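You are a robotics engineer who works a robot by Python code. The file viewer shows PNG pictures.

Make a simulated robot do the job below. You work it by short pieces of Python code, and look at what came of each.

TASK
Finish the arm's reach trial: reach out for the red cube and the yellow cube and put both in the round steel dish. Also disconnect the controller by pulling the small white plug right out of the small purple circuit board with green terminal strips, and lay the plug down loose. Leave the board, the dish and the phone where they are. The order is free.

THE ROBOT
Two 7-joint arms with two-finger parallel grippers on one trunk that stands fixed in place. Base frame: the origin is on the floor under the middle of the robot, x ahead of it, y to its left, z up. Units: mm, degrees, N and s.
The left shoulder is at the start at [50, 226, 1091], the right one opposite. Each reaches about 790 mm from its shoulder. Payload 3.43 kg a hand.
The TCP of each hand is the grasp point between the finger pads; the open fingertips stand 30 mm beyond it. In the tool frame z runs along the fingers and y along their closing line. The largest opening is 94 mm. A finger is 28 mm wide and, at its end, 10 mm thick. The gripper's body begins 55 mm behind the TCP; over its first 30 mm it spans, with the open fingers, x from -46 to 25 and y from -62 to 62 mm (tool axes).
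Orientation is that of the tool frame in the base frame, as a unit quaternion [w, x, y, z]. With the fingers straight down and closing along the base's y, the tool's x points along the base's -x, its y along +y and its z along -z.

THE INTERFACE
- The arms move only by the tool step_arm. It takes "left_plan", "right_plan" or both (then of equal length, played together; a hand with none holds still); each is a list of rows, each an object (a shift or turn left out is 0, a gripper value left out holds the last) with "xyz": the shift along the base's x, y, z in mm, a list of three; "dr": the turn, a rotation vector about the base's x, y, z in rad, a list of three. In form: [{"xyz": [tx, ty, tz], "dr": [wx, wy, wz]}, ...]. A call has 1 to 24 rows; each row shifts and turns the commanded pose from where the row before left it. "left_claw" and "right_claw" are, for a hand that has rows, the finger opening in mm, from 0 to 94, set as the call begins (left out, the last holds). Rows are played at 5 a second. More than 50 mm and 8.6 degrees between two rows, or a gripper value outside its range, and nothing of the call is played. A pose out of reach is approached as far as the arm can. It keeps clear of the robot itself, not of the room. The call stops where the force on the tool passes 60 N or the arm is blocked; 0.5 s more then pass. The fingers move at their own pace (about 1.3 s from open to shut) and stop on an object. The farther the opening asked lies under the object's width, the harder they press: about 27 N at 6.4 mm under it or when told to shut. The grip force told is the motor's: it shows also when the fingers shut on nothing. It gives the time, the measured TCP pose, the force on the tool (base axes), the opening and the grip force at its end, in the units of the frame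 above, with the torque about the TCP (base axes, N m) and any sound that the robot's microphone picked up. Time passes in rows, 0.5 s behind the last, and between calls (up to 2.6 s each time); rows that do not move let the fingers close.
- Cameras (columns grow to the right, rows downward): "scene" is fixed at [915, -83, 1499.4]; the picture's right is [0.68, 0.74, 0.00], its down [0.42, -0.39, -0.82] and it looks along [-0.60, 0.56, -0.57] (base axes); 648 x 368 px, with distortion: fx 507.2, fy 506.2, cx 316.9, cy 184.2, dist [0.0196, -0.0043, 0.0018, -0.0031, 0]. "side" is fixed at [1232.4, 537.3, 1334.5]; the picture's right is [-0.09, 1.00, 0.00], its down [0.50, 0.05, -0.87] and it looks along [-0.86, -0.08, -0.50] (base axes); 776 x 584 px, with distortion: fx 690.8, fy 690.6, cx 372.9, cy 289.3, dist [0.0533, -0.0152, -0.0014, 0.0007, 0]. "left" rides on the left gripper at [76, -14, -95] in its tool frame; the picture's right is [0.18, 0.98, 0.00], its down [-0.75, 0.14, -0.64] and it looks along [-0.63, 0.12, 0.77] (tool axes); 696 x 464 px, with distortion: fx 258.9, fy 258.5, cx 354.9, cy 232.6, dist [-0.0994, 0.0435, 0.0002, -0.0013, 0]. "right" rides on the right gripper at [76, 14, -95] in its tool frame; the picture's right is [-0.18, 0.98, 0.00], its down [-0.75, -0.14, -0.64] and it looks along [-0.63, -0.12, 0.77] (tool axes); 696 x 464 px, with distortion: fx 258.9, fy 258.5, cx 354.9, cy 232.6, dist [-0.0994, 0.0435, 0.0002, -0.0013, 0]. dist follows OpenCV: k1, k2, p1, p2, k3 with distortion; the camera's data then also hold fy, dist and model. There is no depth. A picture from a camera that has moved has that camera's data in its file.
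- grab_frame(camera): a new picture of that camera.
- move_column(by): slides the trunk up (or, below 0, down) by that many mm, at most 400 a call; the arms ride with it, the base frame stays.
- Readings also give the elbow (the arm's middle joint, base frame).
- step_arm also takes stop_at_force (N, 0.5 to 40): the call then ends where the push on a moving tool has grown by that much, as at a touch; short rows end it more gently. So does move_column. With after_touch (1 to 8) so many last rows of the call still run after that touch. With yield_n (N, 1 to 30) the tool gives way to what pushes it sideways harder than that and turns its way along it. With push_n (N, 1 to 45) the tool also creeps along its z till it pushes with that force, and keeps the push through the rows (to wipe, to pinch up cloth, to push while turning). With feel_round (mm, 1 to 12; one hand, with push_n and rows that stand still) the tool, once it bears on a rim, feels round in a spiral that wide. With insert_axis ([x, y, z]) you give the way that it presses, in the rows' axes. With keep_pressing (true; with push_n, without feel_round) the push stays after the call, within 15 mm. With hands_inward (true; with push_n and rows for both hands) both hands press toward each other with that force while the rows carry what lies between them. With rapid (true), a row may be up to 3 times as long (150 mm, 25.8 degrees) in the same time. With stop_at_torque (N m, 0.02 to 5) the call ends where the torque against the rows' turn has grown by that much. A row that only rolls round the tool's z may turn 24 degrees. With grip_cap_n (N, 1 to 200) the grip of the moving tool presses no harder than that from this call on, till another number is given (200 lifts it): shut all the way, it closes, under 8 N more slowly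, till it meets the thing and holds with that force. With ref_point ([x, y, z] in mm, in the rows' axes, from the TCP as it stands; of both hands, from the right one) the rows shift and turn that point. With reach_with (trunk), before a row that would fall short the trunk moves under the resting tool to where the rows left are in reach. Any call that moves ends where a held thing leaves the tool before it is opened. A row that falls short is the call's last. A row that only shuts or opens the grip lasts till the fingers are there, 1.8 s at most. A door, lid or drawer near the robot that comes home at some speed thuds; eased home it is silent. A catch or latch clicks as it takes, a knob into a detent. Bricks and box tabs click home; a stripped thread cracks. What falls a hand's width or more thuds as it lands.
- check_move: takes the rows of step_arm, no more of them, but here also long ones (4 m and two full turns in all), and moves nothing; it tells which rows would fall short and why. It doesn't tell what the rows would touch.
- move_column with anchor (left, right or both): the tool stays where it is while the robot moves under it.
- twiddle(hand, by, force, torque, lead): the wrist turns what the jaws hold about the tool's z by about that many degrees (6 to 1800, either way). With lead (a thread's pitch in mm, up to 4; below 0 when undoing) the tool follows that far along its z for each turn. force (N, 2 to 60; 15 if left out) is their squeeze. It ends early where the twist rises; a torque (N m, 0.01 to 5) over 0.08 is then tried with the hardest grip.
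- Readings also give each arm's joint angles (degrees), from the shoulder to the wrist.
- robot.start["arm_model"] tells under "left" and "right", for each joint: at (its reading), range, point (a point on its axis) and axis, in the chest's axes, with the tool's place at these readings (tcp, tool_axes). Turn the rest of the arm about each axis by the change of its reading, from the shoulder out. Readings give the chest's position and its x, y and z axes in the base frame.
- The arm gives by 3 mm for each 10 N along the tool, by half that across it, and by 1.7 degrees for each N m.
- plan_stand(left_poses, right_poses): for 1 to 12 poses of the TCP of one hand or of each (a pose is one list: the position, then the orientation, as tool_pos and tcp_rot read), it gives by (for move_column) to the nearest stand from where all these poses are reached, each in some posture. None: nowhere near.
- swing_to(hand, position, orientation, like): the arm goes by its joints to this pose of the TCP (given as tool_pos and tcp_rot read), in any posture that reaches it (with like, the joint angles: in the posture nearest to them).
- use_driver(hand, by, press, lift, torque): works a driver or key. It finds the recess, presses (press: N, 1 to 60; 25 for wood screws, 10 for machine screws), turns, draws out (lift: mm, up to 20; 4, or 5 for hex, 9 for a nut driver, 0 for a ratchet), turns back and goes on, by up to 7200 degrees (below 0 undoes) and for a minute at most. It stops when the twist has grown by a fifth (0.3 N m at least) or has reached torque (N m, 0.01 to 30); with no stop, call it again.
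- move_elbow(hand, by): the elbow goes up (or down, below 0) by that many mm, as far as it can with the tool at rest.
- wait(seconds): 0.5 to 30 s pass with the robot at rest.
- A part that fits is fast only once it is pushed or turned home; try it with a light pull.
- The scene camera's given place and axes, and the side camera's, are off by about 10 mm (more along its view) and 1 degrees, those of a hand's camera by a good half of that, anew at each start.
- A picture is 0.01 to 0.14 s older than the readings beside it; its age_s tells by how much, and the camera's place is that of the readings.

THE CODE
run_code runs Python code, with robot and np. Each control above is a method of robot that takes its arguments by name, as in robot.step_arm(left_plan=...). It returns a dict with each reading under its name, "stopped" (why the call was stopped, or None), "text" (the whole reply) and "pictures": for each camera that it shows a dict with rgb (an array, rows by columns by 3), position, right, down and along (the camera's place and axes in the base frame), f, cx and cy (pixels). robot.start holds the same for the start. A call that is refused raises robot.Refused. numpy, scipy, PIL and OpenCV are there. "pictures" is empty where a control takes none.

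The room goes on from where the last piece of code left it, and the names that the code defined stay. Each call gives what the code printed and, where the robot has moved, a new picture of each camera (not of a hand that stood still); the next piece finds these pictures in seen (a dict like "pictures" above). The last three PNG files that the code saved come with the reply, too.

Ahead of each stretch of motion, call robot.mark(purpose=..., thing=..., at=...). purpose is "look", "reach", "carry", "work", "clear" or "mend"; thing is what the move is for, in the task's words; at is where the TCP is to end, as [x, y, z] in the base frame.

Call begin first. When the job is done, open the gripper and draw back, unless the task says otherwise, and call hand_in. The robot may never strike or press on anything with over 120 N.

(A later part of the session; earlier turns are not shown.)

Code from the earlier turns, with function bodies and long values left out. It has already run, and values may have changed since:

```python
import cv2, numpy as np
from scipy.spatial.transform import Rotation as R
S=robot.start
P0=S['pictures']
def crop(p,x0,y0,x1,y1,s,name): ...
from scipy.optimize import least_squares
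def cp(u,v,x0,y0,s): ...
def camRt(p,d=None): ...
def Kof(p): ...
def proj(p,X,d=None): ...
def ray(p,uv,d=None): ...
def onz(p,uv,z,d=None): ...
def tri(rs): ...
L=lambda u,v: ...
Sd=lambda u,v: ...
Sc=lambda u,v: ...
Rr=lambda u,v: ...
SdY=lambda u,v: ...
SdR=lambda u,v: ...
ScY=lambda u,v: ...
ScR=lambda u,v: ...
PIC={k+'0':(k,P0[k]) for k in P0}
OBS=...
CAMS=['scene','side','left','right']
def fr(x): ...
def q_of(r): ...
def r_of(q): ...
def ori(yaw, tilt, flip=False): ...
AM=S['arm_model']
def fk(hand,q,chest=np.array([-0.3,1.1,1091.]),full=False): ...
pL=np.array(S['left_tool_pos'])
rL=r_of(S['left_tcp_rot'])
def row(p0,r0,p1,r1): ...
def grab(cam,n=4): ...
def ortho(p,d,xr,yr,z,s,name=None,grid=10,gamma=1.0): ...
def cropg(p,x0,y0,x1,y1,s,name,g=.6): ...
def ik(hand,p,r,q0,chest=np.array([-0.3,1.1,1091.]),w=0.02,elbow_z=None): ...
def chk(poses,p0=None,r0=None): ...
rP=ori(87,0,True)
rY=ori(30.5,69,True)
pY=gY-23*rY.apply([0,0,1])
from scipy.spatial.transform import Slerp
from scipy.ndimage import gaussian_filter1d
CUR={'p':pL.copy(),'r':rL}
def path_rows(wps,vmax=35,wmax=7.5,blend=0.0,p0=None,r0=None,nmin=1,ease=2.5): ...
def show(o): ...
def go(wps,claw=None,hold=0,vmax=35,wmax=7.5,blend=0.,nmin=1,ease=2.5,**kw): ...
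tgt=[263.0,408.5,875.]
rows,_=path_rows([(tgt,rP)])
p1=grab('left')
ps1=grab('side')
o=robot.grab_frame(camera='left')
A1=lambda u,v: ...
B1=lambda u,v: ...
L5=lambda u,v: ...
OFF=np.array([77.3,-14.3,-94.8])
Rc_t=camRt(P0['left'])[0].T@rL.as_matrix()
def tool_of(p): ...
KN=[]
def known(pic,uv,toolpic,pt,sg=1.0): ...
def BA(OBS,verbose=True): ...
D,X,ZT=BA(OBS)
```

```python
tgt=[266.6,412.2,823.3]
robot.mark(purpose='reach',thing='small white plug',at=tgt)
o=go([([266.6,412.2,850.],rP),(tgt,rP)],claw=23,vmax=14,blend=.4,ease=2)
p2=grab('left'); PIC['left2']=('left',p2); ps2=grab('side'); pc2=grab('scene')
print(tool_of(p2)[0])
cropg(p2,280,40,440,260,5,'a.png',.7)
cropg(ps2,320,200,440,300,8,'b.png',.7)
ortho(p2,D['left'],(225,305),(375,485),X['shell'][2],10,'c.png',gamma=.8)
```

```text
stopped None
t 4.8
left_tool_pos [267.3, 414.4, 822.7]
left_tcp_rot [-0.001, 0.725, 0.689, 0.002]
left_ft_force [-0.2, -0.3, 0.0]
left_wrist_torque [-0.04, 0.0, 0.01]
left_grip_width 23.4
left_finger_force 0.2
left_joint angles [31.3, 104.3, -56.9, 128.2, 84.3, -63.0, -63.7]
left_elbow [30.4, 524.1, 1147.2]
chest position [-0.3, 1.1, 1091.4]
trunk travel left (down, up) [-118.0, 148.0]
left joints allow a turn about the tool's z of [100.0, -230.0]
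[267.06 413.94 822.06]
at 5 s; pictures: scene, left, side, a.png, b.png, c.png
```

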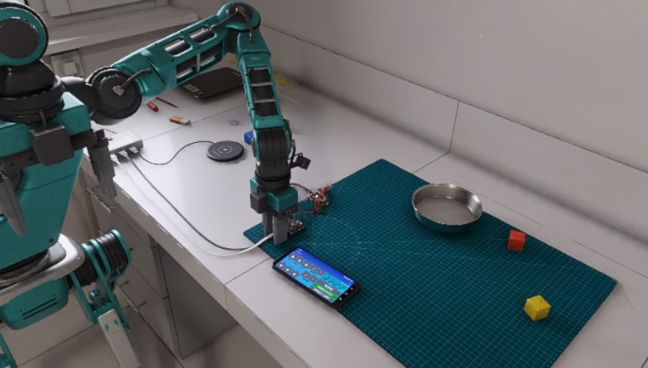

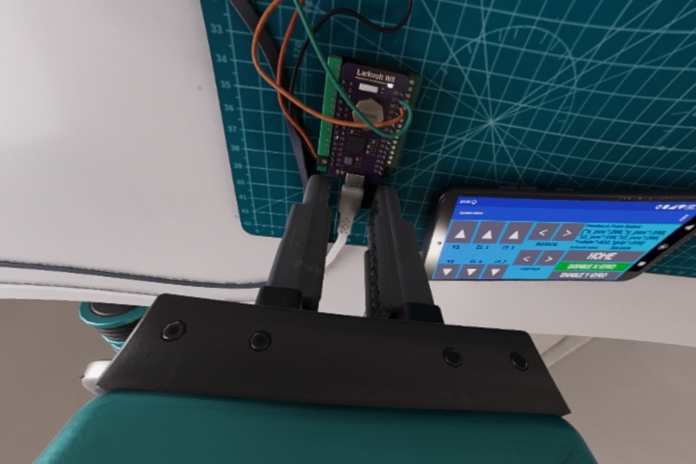

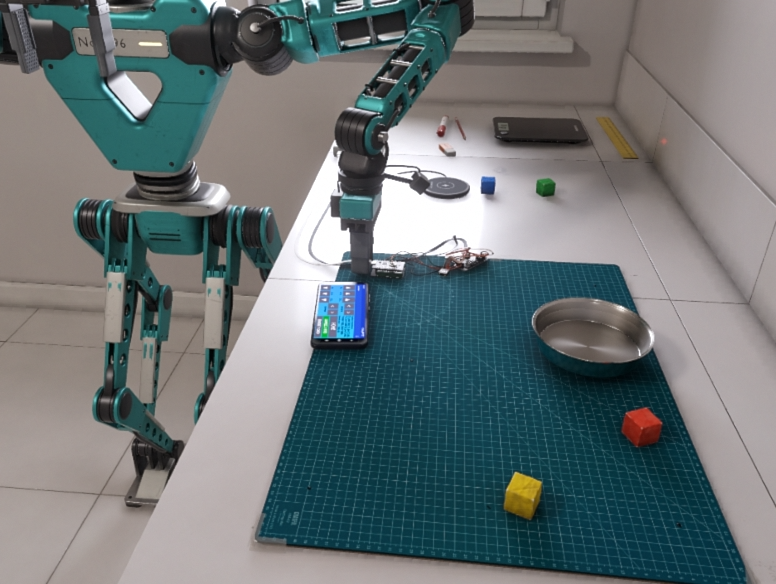

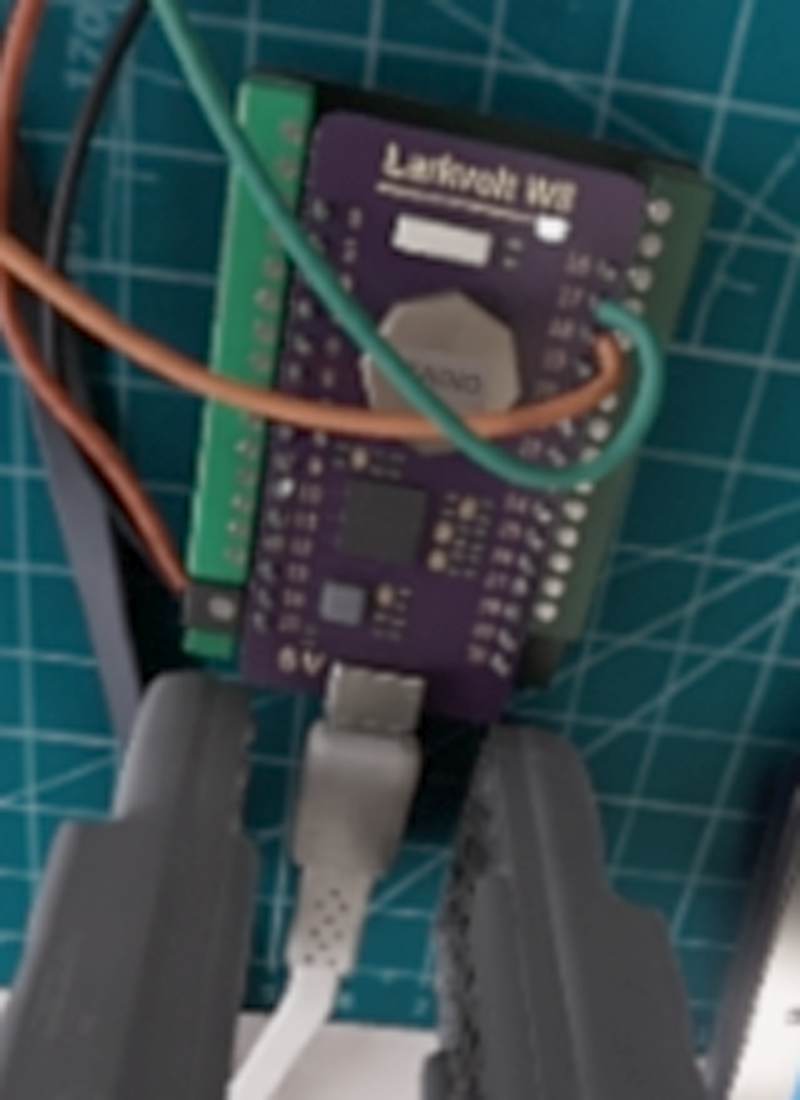

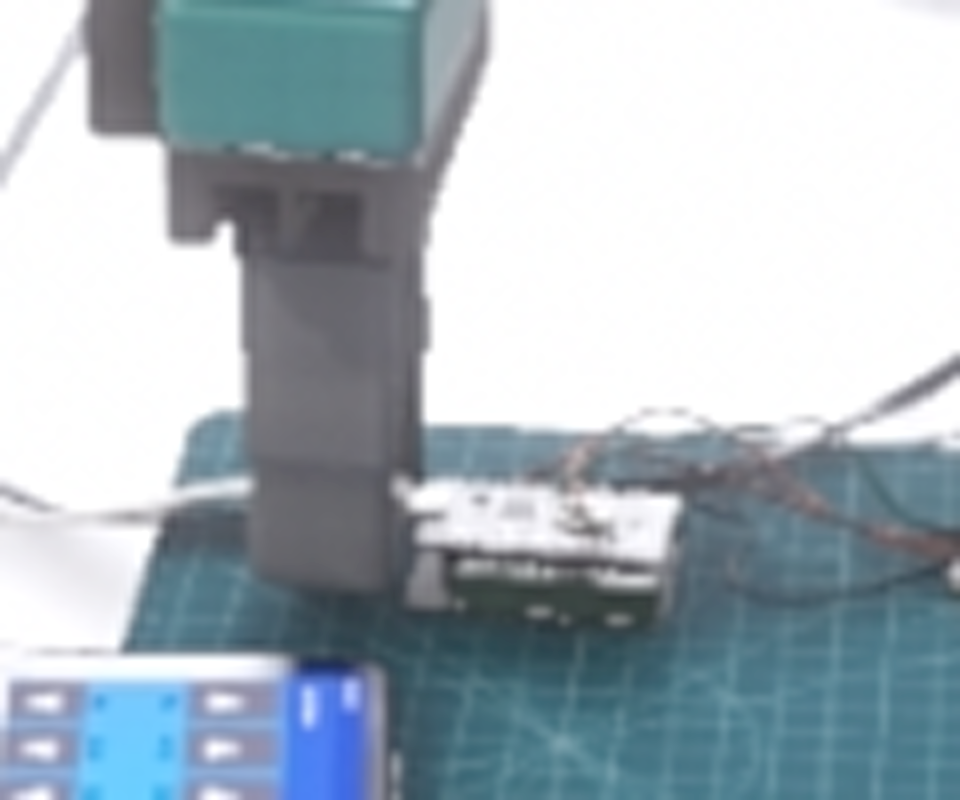

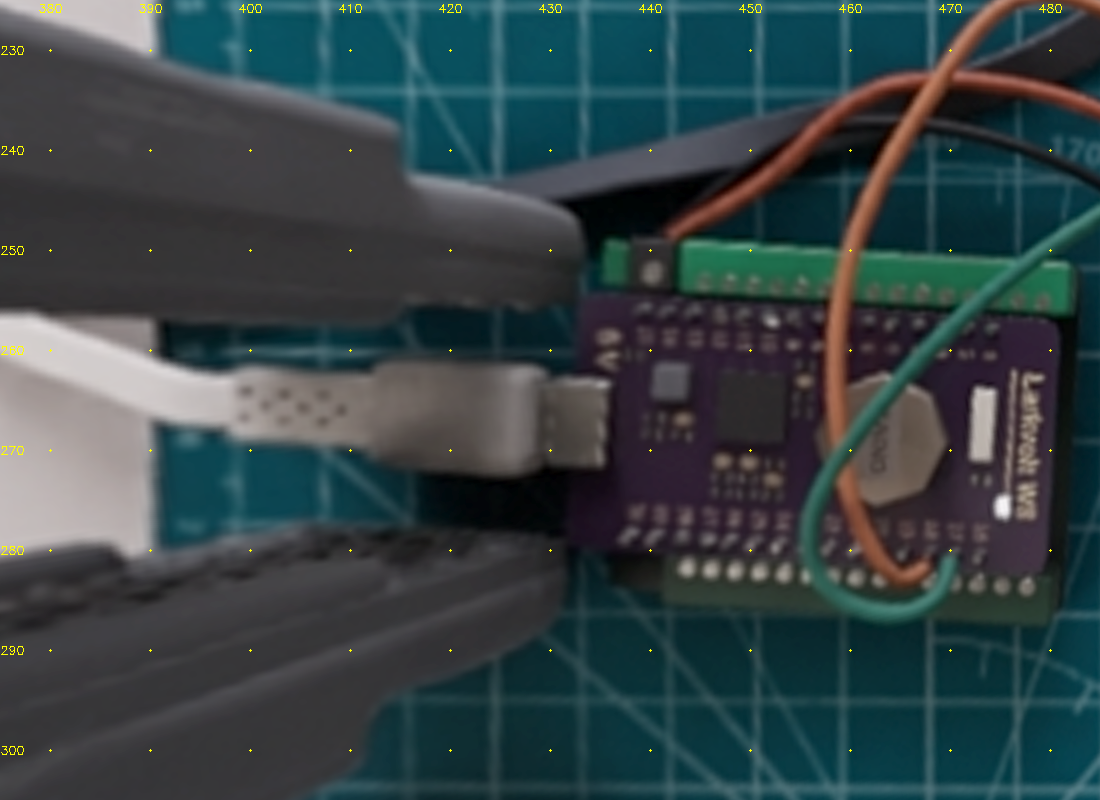

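```python
ax=np.array([np.cos(np.radians(86.8)),np.sin(np.radians(86.8)),0])
tgt=CUR['p']-12*ax
robot.mark(purpose='work',thing='small white plug',at=[float(a) for a in tgt])
o=robot.step_arm(left_plan=[{'xyz':[0,0,0]}],left_claw=0); show(o)
p3=grab('left',2); cropg(p3,280,40,440,260,5,'a.png',.7)
if 7<o['left_grip_width']<14:
    o=go([(tgt,rP)],vmax=3,ease=1.5,stop_at_force=25)
p4=grab('left',2); cropg(p4,280,20,440,260,5,'b.png',.7)
ortho(p4,D['left'],(225,305),(375,485),X['shell'][2],10,'c.png',gamma=.8)
```

```text
stopped None
t 5.6
left_tool_pos [267.3, 414.4, 822.7]
left_tcp_rot [-0.001, 0.725, 0.689, 0.002]
left_ft_force [0.1, -0.8, 0.9]
left_wrist_torque [0.0, 0.01, 0.04]
left_grip_width 10.1
left_finger_force 26.5
left_joint angles [31.3, 104.3, -56.8, 128.2, 84.3, -63.0, -63.7]
left_elbow [30.4, 524.1, 1147.2]
chest position [-0.3, 1.1, 1091.4]
trunk travel left (down, up) [-118.0, 148.0]
left_mean force [0.12, -0.05, 0.14]
right_mean force [-0.07, -0.18, -0.36]
left joints allow a turn about the tool's z of [100.0, -230.0]
stopped None
t 7.1
left_tool_pos [266.2, 402.2, 823.2]
left_tcp_rot [-0.001, 0.726, 0.688, 0.002]
left_ft_force [0.1, -0.5, 0.6]
left_wrist_torque [-0.03, -0.03, 0.02]
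left_grip_width 10.1
left_finger_force 26.6
left_joint angles [31.1, 103.2, -56.1, 130.0, 82.9, -64.2, -60.7]
left_elbow [32.5, 525.1, 1144.7]
chest position [-0.3, 1.1, 1091.4]
trunk travel left (down, up) [-118.0, 148.0]
left joints allow a turn about the tool's z of [110.0, -230.0]
at 7 s; pictures: scene, left, side, a.png, b.png, c.png
```

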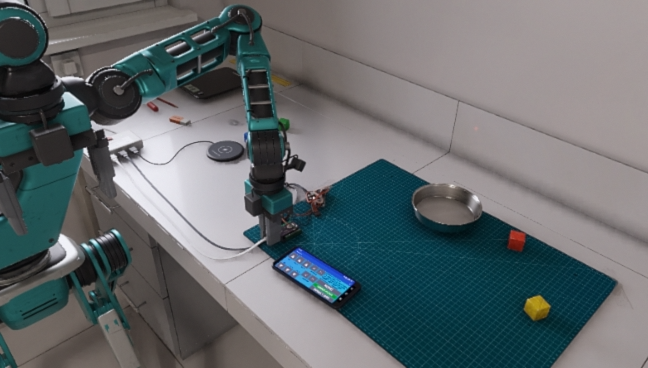

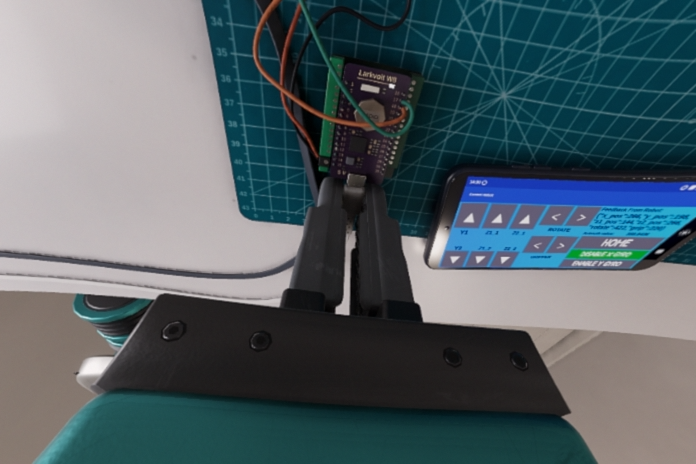

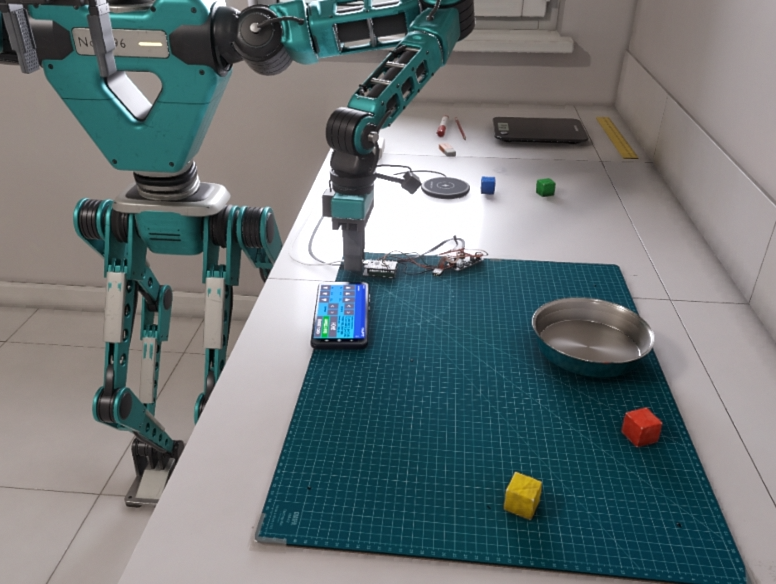

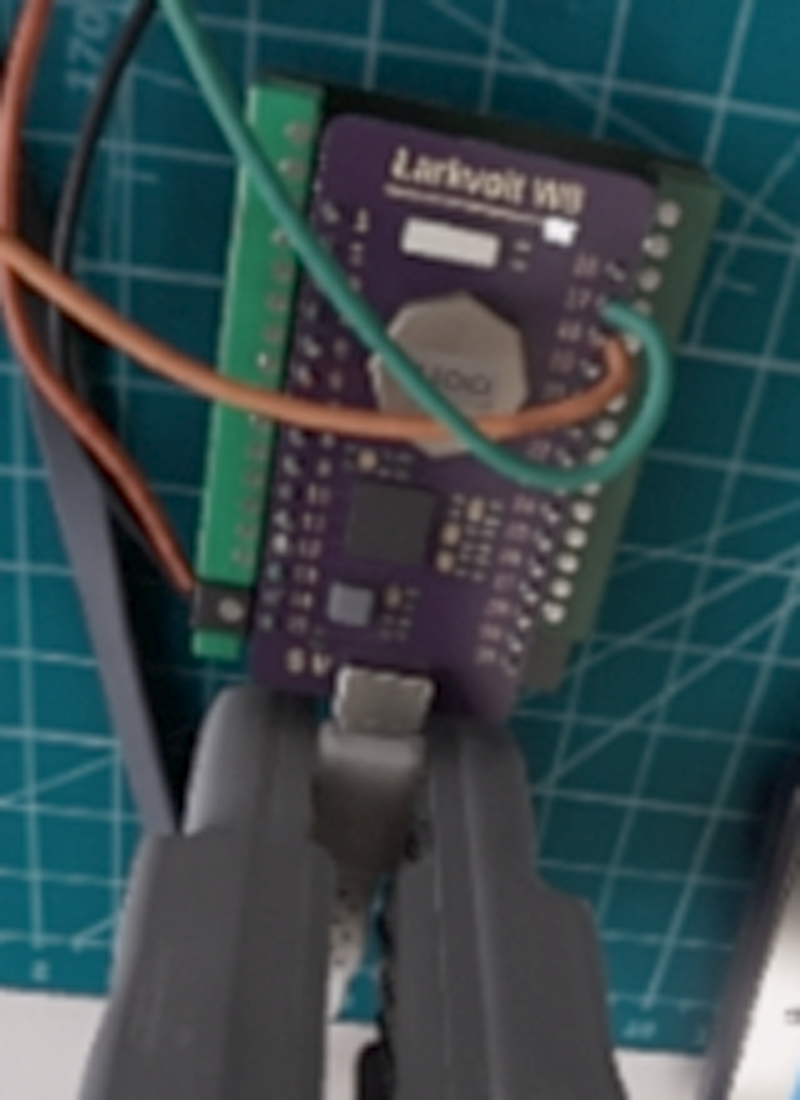

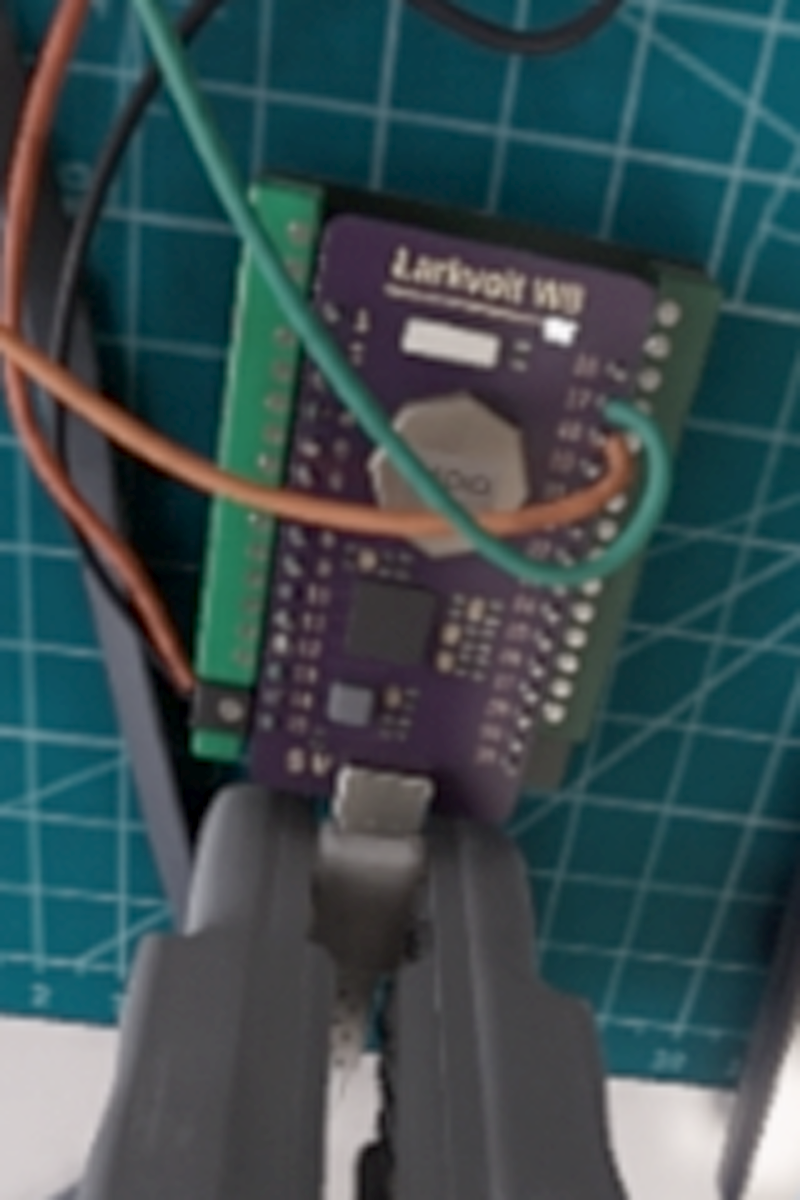

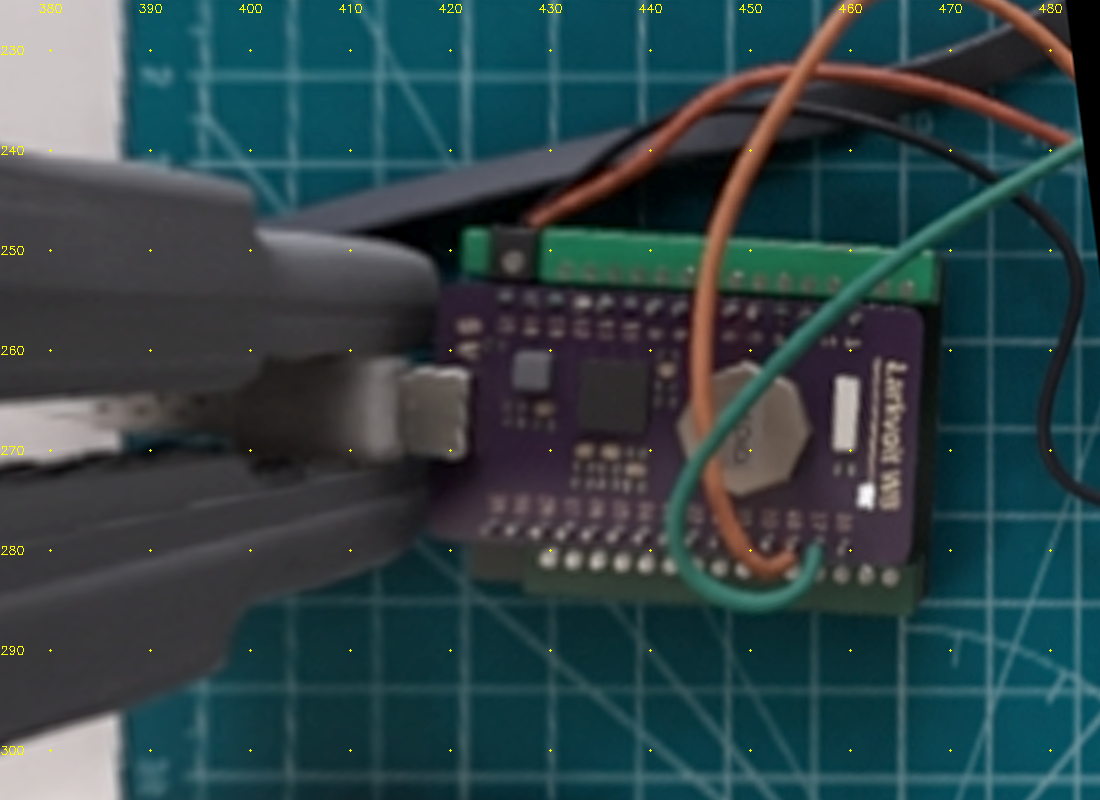

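```python
pR=np.array(S['right_tool_pos']); rR=r_of(S['right_tcp_rot'])
from scipy.optimize import minimize
rg=np.array(AM['right']['range'])
for cz in [973,1000,1040,1091]:
  for minp in [22,28,35]:
    ch=np.array([-0.3,1.1,cz]); best=None
    for q0 in [[80,-20,-85,65,0,0,0],[80,-20,-85,65,90,20,0],[80,-20,-85,65,-90,20,0]]:
        def tip(q):
            t,Rt=fk('right',q,ch); return t+30*Rt[:,2],Rt
        cons=[{'type':'eq','fun':lambda q:(tip(q)[0][[0,2]]-[266,800])/10},{'type':'ineq','fun':lambda q:20*(-tip(q)[1][2,2]-np.sin(np.radians(minp)))}]
        s=minimize(lambda q:-tip(q)[0][1],q0,bounds=rg,constraints=cons,method='SLSQP',options={'maxiter':300})
        if s.success and (best is None or s.fun<best.fun): best=s
    t,Rt,pts=fk('right',best.x,ch,True)
    print(cz,minp,round(-best.fun,1),best.x,Rt[:,2],pts[3],pts[5])
for tilt in [65]:
    r=ori(88,tilt,True); z=r.apply([0,0,1])
    for y in [280,310,330,345,360,375,390]:
        p=np.array([335,y,918.])-30*z
        print(y,robot.check_move(right_plan=[row(pR,rR,p,r)])['text'])
```

```text
973 22 409.8 [  68.6   -23.    -90.02   75.43 -119.07   25.3     0.  ] [-0.07  0.92 -0.37] [302.79 -87.43 873.82] [281.07 206.39 882.35]
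973 28 399.5 [  73.39  -23.    -90.02   76.3  -112.84   30.84    0.  ] [-0.08  0.88 -0.47] [310.17 -87.43 895.26] [283.56 206.01 903.22]
973 35 384.8 [  78.74  -23.    -90.02   77.09 -106.27   37.12    0.  ] [-0.09  0.81 -0.57] [316.29 -87.43 919.9 ] [285.09 205.6  926.13]
1000 22 410.6 [  62.55  -23.    -90.02   74.12 -124.73   25.48   -0.01] [-0.05  0.93 -0.37] [290.92 -87.43 874.69] [276.21 206.85 882.35]
1000 28 400.3 [  67.17  -23.    -90.02   75.25 -118.71   31.36   -0.  ] [-0.06  0.88 -0.47] [300.23 -87.43 894.52] [279.61 206.47 903.22]
1000 35 385.5 [  72.38  -23.    -90.02   76.31 -112.35   37.95    0.  ] [-0.07  0.82 -0.57] [308.76 -87.43 917.69] [282.24 206.   926.13]
1040 22 411.3 [  54.12  -23.    -90.02   71.44 -132.78   24.78   -0.01] [-0.01  0.93 -0.37] [269.93 -87.43 880.66] [267.62 207.3  882.35]
1040 28 401.3 [  58.4   -23.    -90.02   72.98 -127.1    31.28   -0.01] [-0.03  0.88 -0.47] [281.22 -87.43 897.57] [272.06 207.12 903.22]
1040 35 386.7 [  63.3   -23.    -90.02   74.47 -121.09   38.47   -0.  ] [-0.05  0.82 -0.57] [292.53 -87.43 917.84] [276.08 206.74 926.13]
1091 22 410.3 [  44.62  -23.    -90.02   66.73 -142.16   21.96   -0.01] [ 0.05  0.93 -0.37] [240.63 -87.43 897.52] [255.63 206.54 882.35]
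1091 28 401.3 [  48.34  -23.    -90.02   68.81 -136.88   29.32   -0.01] [ 0.02  0.88 -0.47] [252.77 -87.43 910.3 ] [260.76 207.12 903.22]
1091 35 387.6 [  52.68  -23.    -90.02   70.87 -131.42   37.44   -0.01] [ 0.    0.82 -0.57] [265.86 -87.43 926.18] [265.96 207.31 926.13]
280 every row is in reach
310 every row is in reach
330 every row is in reach
345 every row is in reach
360 every row is in reach
375 every row is in reach
390 every row is in reach
at 7 s; pictures: scene, side
```

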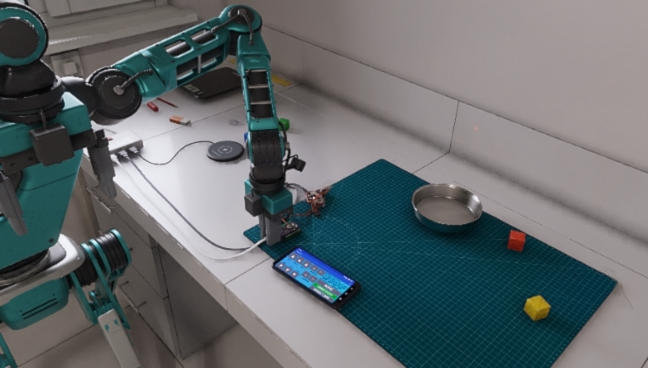

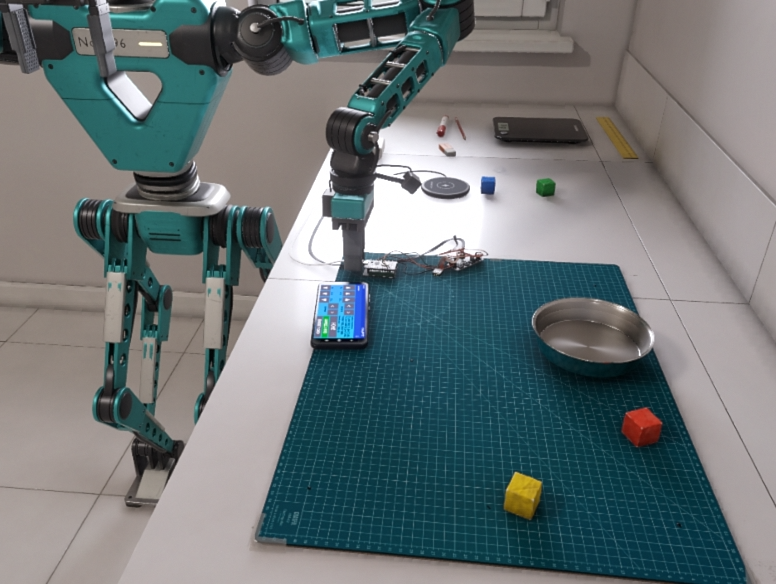

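```python
def chkR(poses,p0=None,r0=None):
    p0=pR if p0 is None else p0; r0=rR if r0 is None else r0; rows=[]
    for p,r in poses:
        rows.append(row(p0,r0,p,r)); p0,r0=np.array(p,float),r
    return robot.check_move(right_plan=rows)['text']
r=ori(87,69,True); z=r.apply([0,0,1])
for y in [360,370,376,380,384,390,400,405,410,415]:
    p=np.array([265,y,804.])-30*z
    print('x265',y,chkR([(p-[0,70,0]+[0,0,40],r),(p,r)])[:230])
print()
# same arm shape swung about the shoulder axis, away from the left hand
shR=np.array([49.7,-224.5,1091]); sw=R.from_euler('y',-14,degrees=True)
for y in [395,400,404,408,411,414,418]:
    p=np.array([265,y,804.])-30*z
    f=lambda p:sw.apply(p-shR)+shR
    print('swung',y,chkR([(f(p-[0,70,0]+[0,0,40]),sw*r),(f(p),sw*r)])[:230])
```

```text
x265 360 every row is in reach
x265 370 every row is in reach
x265 376 every row is in reach
x265 380 every row is in reach
x265 384 every row is in reach
x265 390 every row is in reach
x265 400 right hand would fall short: row 2 (row 2: the arm would meet the robot's body; short by 6.0 mm and 0.0 degrees; the last pose is in reach with the trunk moved by -50.0 mm; with reach_with the robot looks for a place from which th
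x265 405 right hand would fall short: row 2 (row 2: the arm would meet the robot's body; short by 13.0 mm and 0.0 degrees; the last pose is in reach with the trunk moved by -50.0 mm; with reach_with the robot looks for a place from which t
x265 410 right hand would fall short: row 2 (row 2: the arm would meet the robot's body; short by 18.0 mm and 0.0 degrees; the last pose is in reach with the trunk moved by -100.0 mm; with reach_with the robot looks for a place from which 
x265 415 right hand would fall short: row 2 (row 2: the arm would meet the robot's body; short by 23.0 mm and 0.0 degrees; no clear posture reaches the last pose from here; with reach_with the robot looks for a place from which the rows ar

swung 395 every row is in reach
swung 400 every row is in reach
swung 404 every row is in reach
swung 408 every row is in reach
swung 411 every row is in reach
swung 414 right hand would fall short: row 2 (row 2: the arm would meet the robot's body; short by 9.0 mm and 0.0 degrees; the last pose is in reach with the trunk moved by -50.0 mm; with reach_with the robot looks for a place from which th
swung 418 right hand would fall short: row 2 (row 2: joint 2 at its end (1 is at the shoulder); short by 11.0 mm and 0.0 degrees; no clear posture reaches the last pose from here; with reach_with the robot looks for a place from which the r
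at 7 s; pictures: scene, side
```

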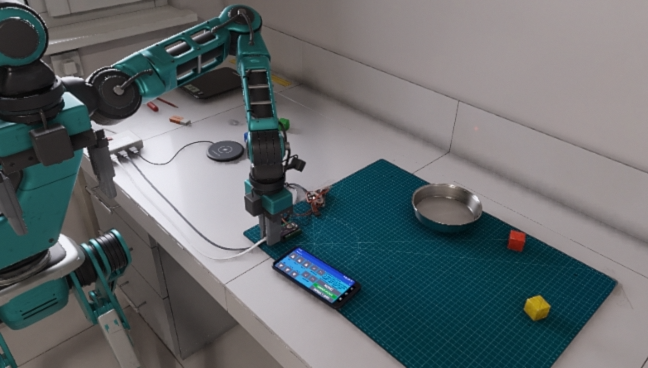

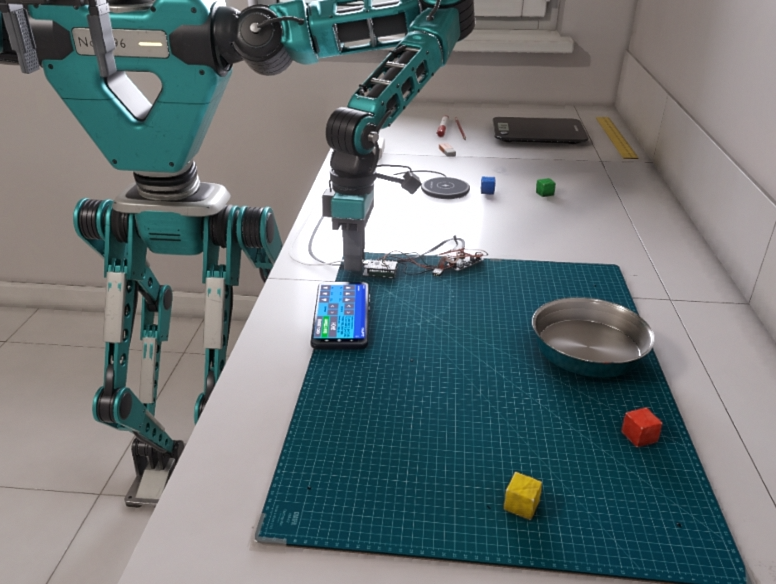

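```python
r=ori(87,70,True); z=r.apply([0,0,1])
for y in [355,362,368,372,376,380,384,390]:
    p=np.array([316.5,y,804.])-30*z
    print('finger at finger',y,chkR([(p-[0,70,0]+[0,0,40],r),(p,r)])[:200])
low=np.array([-0.3,1.1,973.])
qn=np.array([31.1,103.2,-56.1,130.0,82.9,-64.2,-60.7])
for yaw in [-3,177]:
    print(yaw,ik('left',np.array([273.5,442.5,828]),ori(yaw,0,True),qn+[0,0,0,0,0,0,yaw-87],low))
print(chk([([273.5,442.5,860],ori(-3,0,True)),([273.5,442.5,946],ori(-3,0,True))],CUR['p'],CUR['r']))
print(chk([([273.5,442.5,860],ori(-3,0,True)),([273.5,442.5,946],ori(-3,0,True)),([285,460,1010],ori(0,0,True)),([450,490,1020],ori(20,40,True)),(pY-60*rY.apply([0,0,1]),rY),(pY,rY)],CUR['p'],CUR['r']))
```

```text
finger at finger 355 every row is in reach
finger at finger 362 every row is in reach
finger at finger 368 every row is in reach
finger at finger 372 every row is in reach
finger at finger 376 every row is in reach
finger at finger 380 every row is in reach
finger at finger 384 every row is in reach
finger at finger 390 every row is in reach
-3 (array([  41.74,  112.87,  -44.  ,  124.47,  104.07,  -80.61, -165.36]), np.float64(0.005807632594708752), array([  -9.67,  511.98, 1061.12]))
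177 (array([ 41.73, 112.85, -43.99, 124.45, 104.06, -80.62,  14.63]), np.float64(0.005808163685956635), array([  -9.6 ,  512.  , 1061.07]))
every row is in reach
every row is in reach
at 7 s; pictures: scene, side
```

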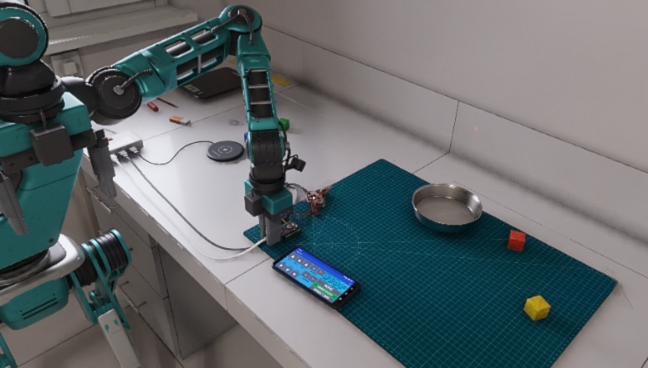

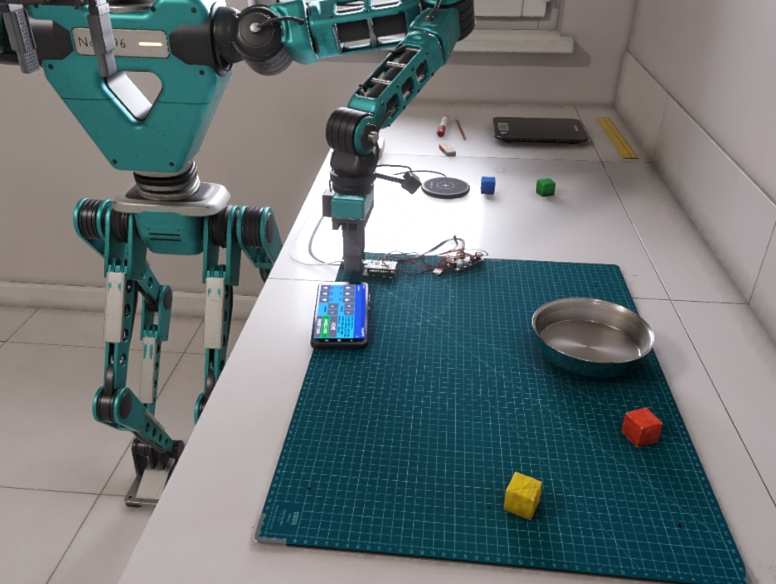

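```python
CURR={'p':pR.copy(),'r':rR}
def show(o,hands=('left','right')):
    print('stopped',o.get('stopped'),'t',o.get('t'),'chest',o.get('chest position'),o.get('trunk travel left (down, up)'))
    for h in hands:
        print(h,*[f"{k}={o.get(h+'_'+k)}" for k in ['tool_pos','tcp_rot','ft_force','wrist_torque','grip_width','finger_force','joint angles','elbow']])
    for k in o:
        if k not in S and k!='pictures': print(k,o[k])
def goR(wps,claw=None,hold=0,vmax=35,wmax=7.5,blend=0.,nmin=1,ease=2.5,pre=0,**kw):
    rows,poses=path_rows(wps,vmax,wmax,blend,p0=CURR['p'],r0=CURR['r'],nmin=nmin,ease=ease)
    rows=[{'xyz':[0,0,0]}]*pre+rows+[{'xyz':[0,0,0]}]*hold
    if claw is not None: kw['right_claw']=claw
    o=robot.step_arm(right_plan=rows,**kw)
    if o['stopped']: CURR['p']=np.array(o['right_tool_pos']); CURR['r']=r_of(o['right_tcp_rot'])
    else: CURR['p'],CURR['r']=poses[-1]
    show(o); return o
rH=ori(-3,0,True); rG=ori(87,70,True); zG=rG.apply([0,0,1])
t1=chk([([273.5,442.5,860],rH),([273.5,442.5,946],rH),([274.5,462,946],rH)],CUR['p'],CUR['r']); print(t1)
pa=CUR['p']-6*ax
hov=np.array([273.,441.5,862.])
preR=np.array([262.5,352,835+118.])-30*zG
rowsR,posesR=path_rows([(preR,rG)],p0=CURR['p'],r0=CURR['r'])
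rowsL,posesL=path_rows([(pa+[0,0,26],rP),(hov,rH)],vmax=16,wmax=7.8,blend=.4,p0=pa,r0=rP,nmin=len(rowsR)-2)
rowsL=[{'xyz':[0,0,0]}]*2+rowsL
rowsR,posesR=path_rows([(preR,rG)],p0=CURR['p'],r0=CURR['r'],nmin=len(rowsL))
t2=robot.check_move(left_plan=rowsL,right_plan=rowsR)['text']; print(len(rowsL),len(rowsR),t2)
if t1==t2=='every row is in reach':
    robot.mark(purpose='mend',thing='small white plug',at=[float(a) for a in pa])
    o=go([(pa,rP)],vmax=4,ease=1)
    robot.mark(purpose='reach',thing='small purple circuit board',at=[float(a) for a in hov])
    o=robot.step_arm(left_plan=rowsL,right_plan=rowsR,left_claw=20,right_claw=26); show(o)
    CUR['p'],CUR['r']=posesL[-1]; CURR['p'],CURR['r']=posesR[-1]
```

```text
every row is in reach
17 17 every row is in reach
stopped None t 8.0 chest [-0.3, 1.1, 1091.4] [-118.0, 148.0]
left tool_pos=[265.6, 395.6, 822.3] tcp_rot=[-0.001, 0.725, 0.689, 0.002] ft_force=[0.2, 0.4, 0.7] wrist_torque=[0.0, 0.01, 0.04] grip_width=10.1 finger_force=27.1 joint angles=[31.0, 102.7, -55.8, 131.1, 82.2, -64.7, -59.2] elbow=[33.0, 528.3, 1139.8]
right tool_pos=[345.3, 39.7, 1131.2] tcp_rot=[0.0, 0.0, 1.0, 0.0] ft_force=[0.4, 0.4, -0.6] wrist_torque=[0.01, 0.01, 0.0] grip_width=94.2 finger_force=0.1 joint angles=[111.5, 4.7, -70.0, 87.8, -67.9, 111.1, -89.0] elbow=[331.6, -231.0, 1209.1]
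left joints allow a turn about the tool's z of [110.0, -230.0]
stopped None t 11.9 chest [-0.1, 0.2, 1090.3] [-118.0, 148.0]
left tool_pos=[272.4, 441.2, 861.5] tcp_rot=[0.001, 1.0, -0.026, -0.001] ft_force=[-0.1, -0.2, 0.3] wrist_torque=[-0.05, 0.0, 0.02] grip_width=19.8 finger_force=0.2 joint angles=[35.2, 109.1, -54.4, 124.7, 93.5, -66.9, -162.8] elbow=[11.0, 515.5, 1165.8]
right tool_pos=[258.9, 325.7, 963.8] tcp_rot=[-0.396, 0.593, 0.564, 0.416] ft_force=[0.3, -0.2, 0.1] wrist_torque=[-0.02, -0.01, 0.02] grip_width=26.0 finger_force=0.0 joint angles=[66.3, -13.7, -85.5, 96.6, -143.5, 37.6, 32.7] elbow=[317.0, -133.1, 975.8]
left joints allow a turn about the tool's z of [10.0, -330.0]
right joints allow a turn about the tool's z of [70.0, -250.0]
at 12 s; pictures: scene, right, left, side
```

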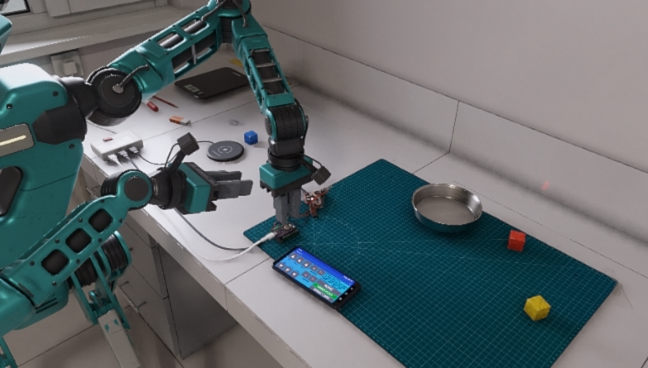

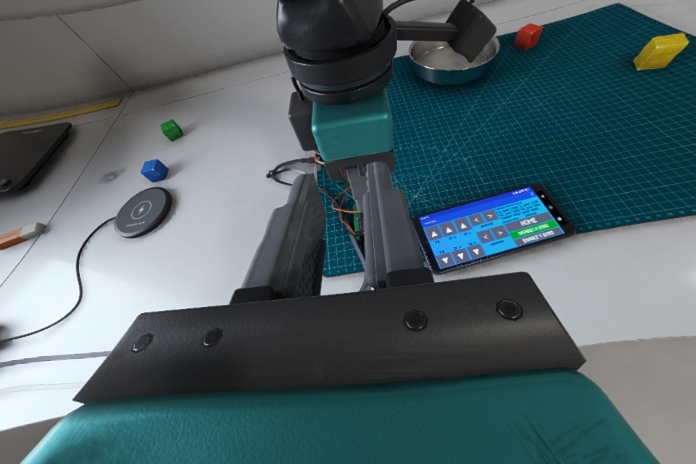

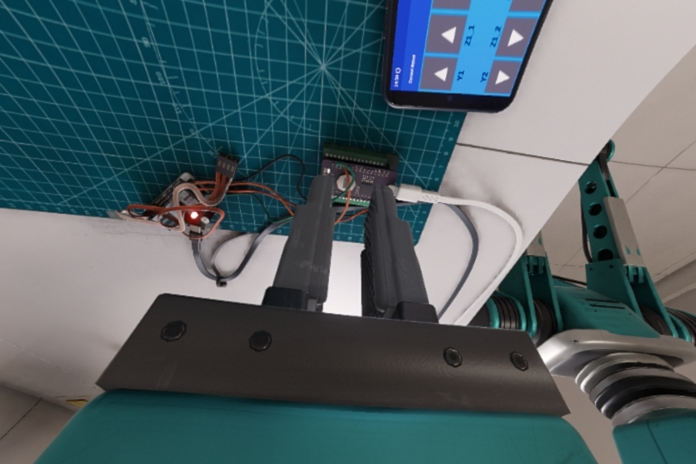

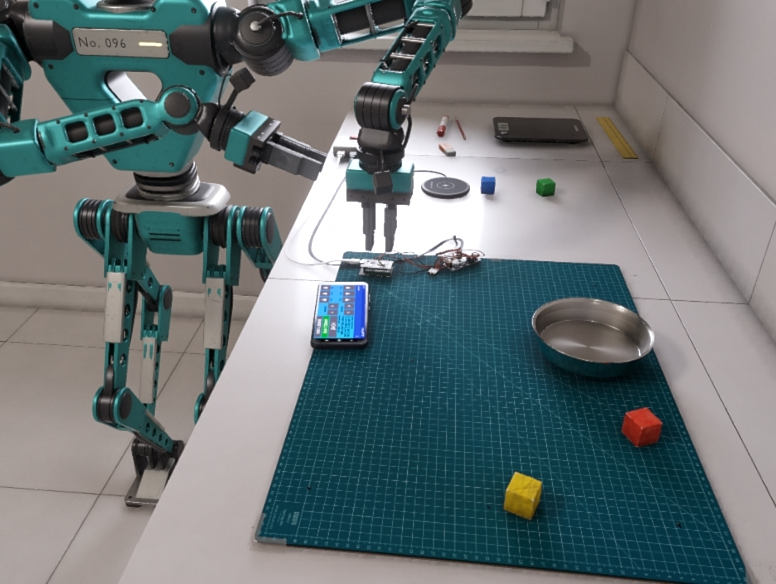

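```python
PIC['right1']=('right',grab('right')); PIC['left3']=('left',grab('left')); PIC['side3']=('side',grab('side')); PIC['scene3']=('scene',grab('scene'))
robot.mark(purpose='reach',thing='small white plug',at=[float(a) for a in CURR['p']-[0,0,117]])
o=robot.move_column(by=-117,anchor='left'); show(o)
PIC['right2']=('right',grab('right')); PIC['left4']=('left',grab('left'))
ortho(PIC['left4'][1],D['left'],(225,305),(365,485),799.7,9,'a.png',gamma=.8)
cropg(PIC['right1'][1],400,0,696,290,4,'b.png',.8)
cropg(PIC['right2'][1],230,60,696,300,3,'c.png',.8)
```

```text
stopped None t 14.3 chest [-0.3, -0.4, 973.0] [-1.0, 265.0]
left tool_pos=[271.7, 442.9, 861.5] tcp_rot=[0.001, 1.0, -0.025, -0.001] ft_force=[-0.1, 0.3, -1.2] wrist_torque=[0.02, 0.01, 0.0] grip_width=19.8 finger_force=0.0 joint angles=[41.9, 114.5, -38.4, 123.1, 108.5, -85.3, -166.5] elbow=[-13.3, 504.4, 1070.4]
right tool_pos=[258.8, 325.3, 848.2] tcp_rot=[-0.395, 0.593, 0.565, 0.416] ft_force=[0.2, -1.0, -0.1] wrist_torque=[0.03, 0.02, 0.0] grip_width=26.0 finger_force=0.1 joint angles=[66.5, -13.6, -85.7, 96.6, -143.5, 37.3, 32.9] elbow=[317.0, -135.8, 860.0]
at 14 s; pictures: scene, right, side, a.png, b.png, c.png
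```

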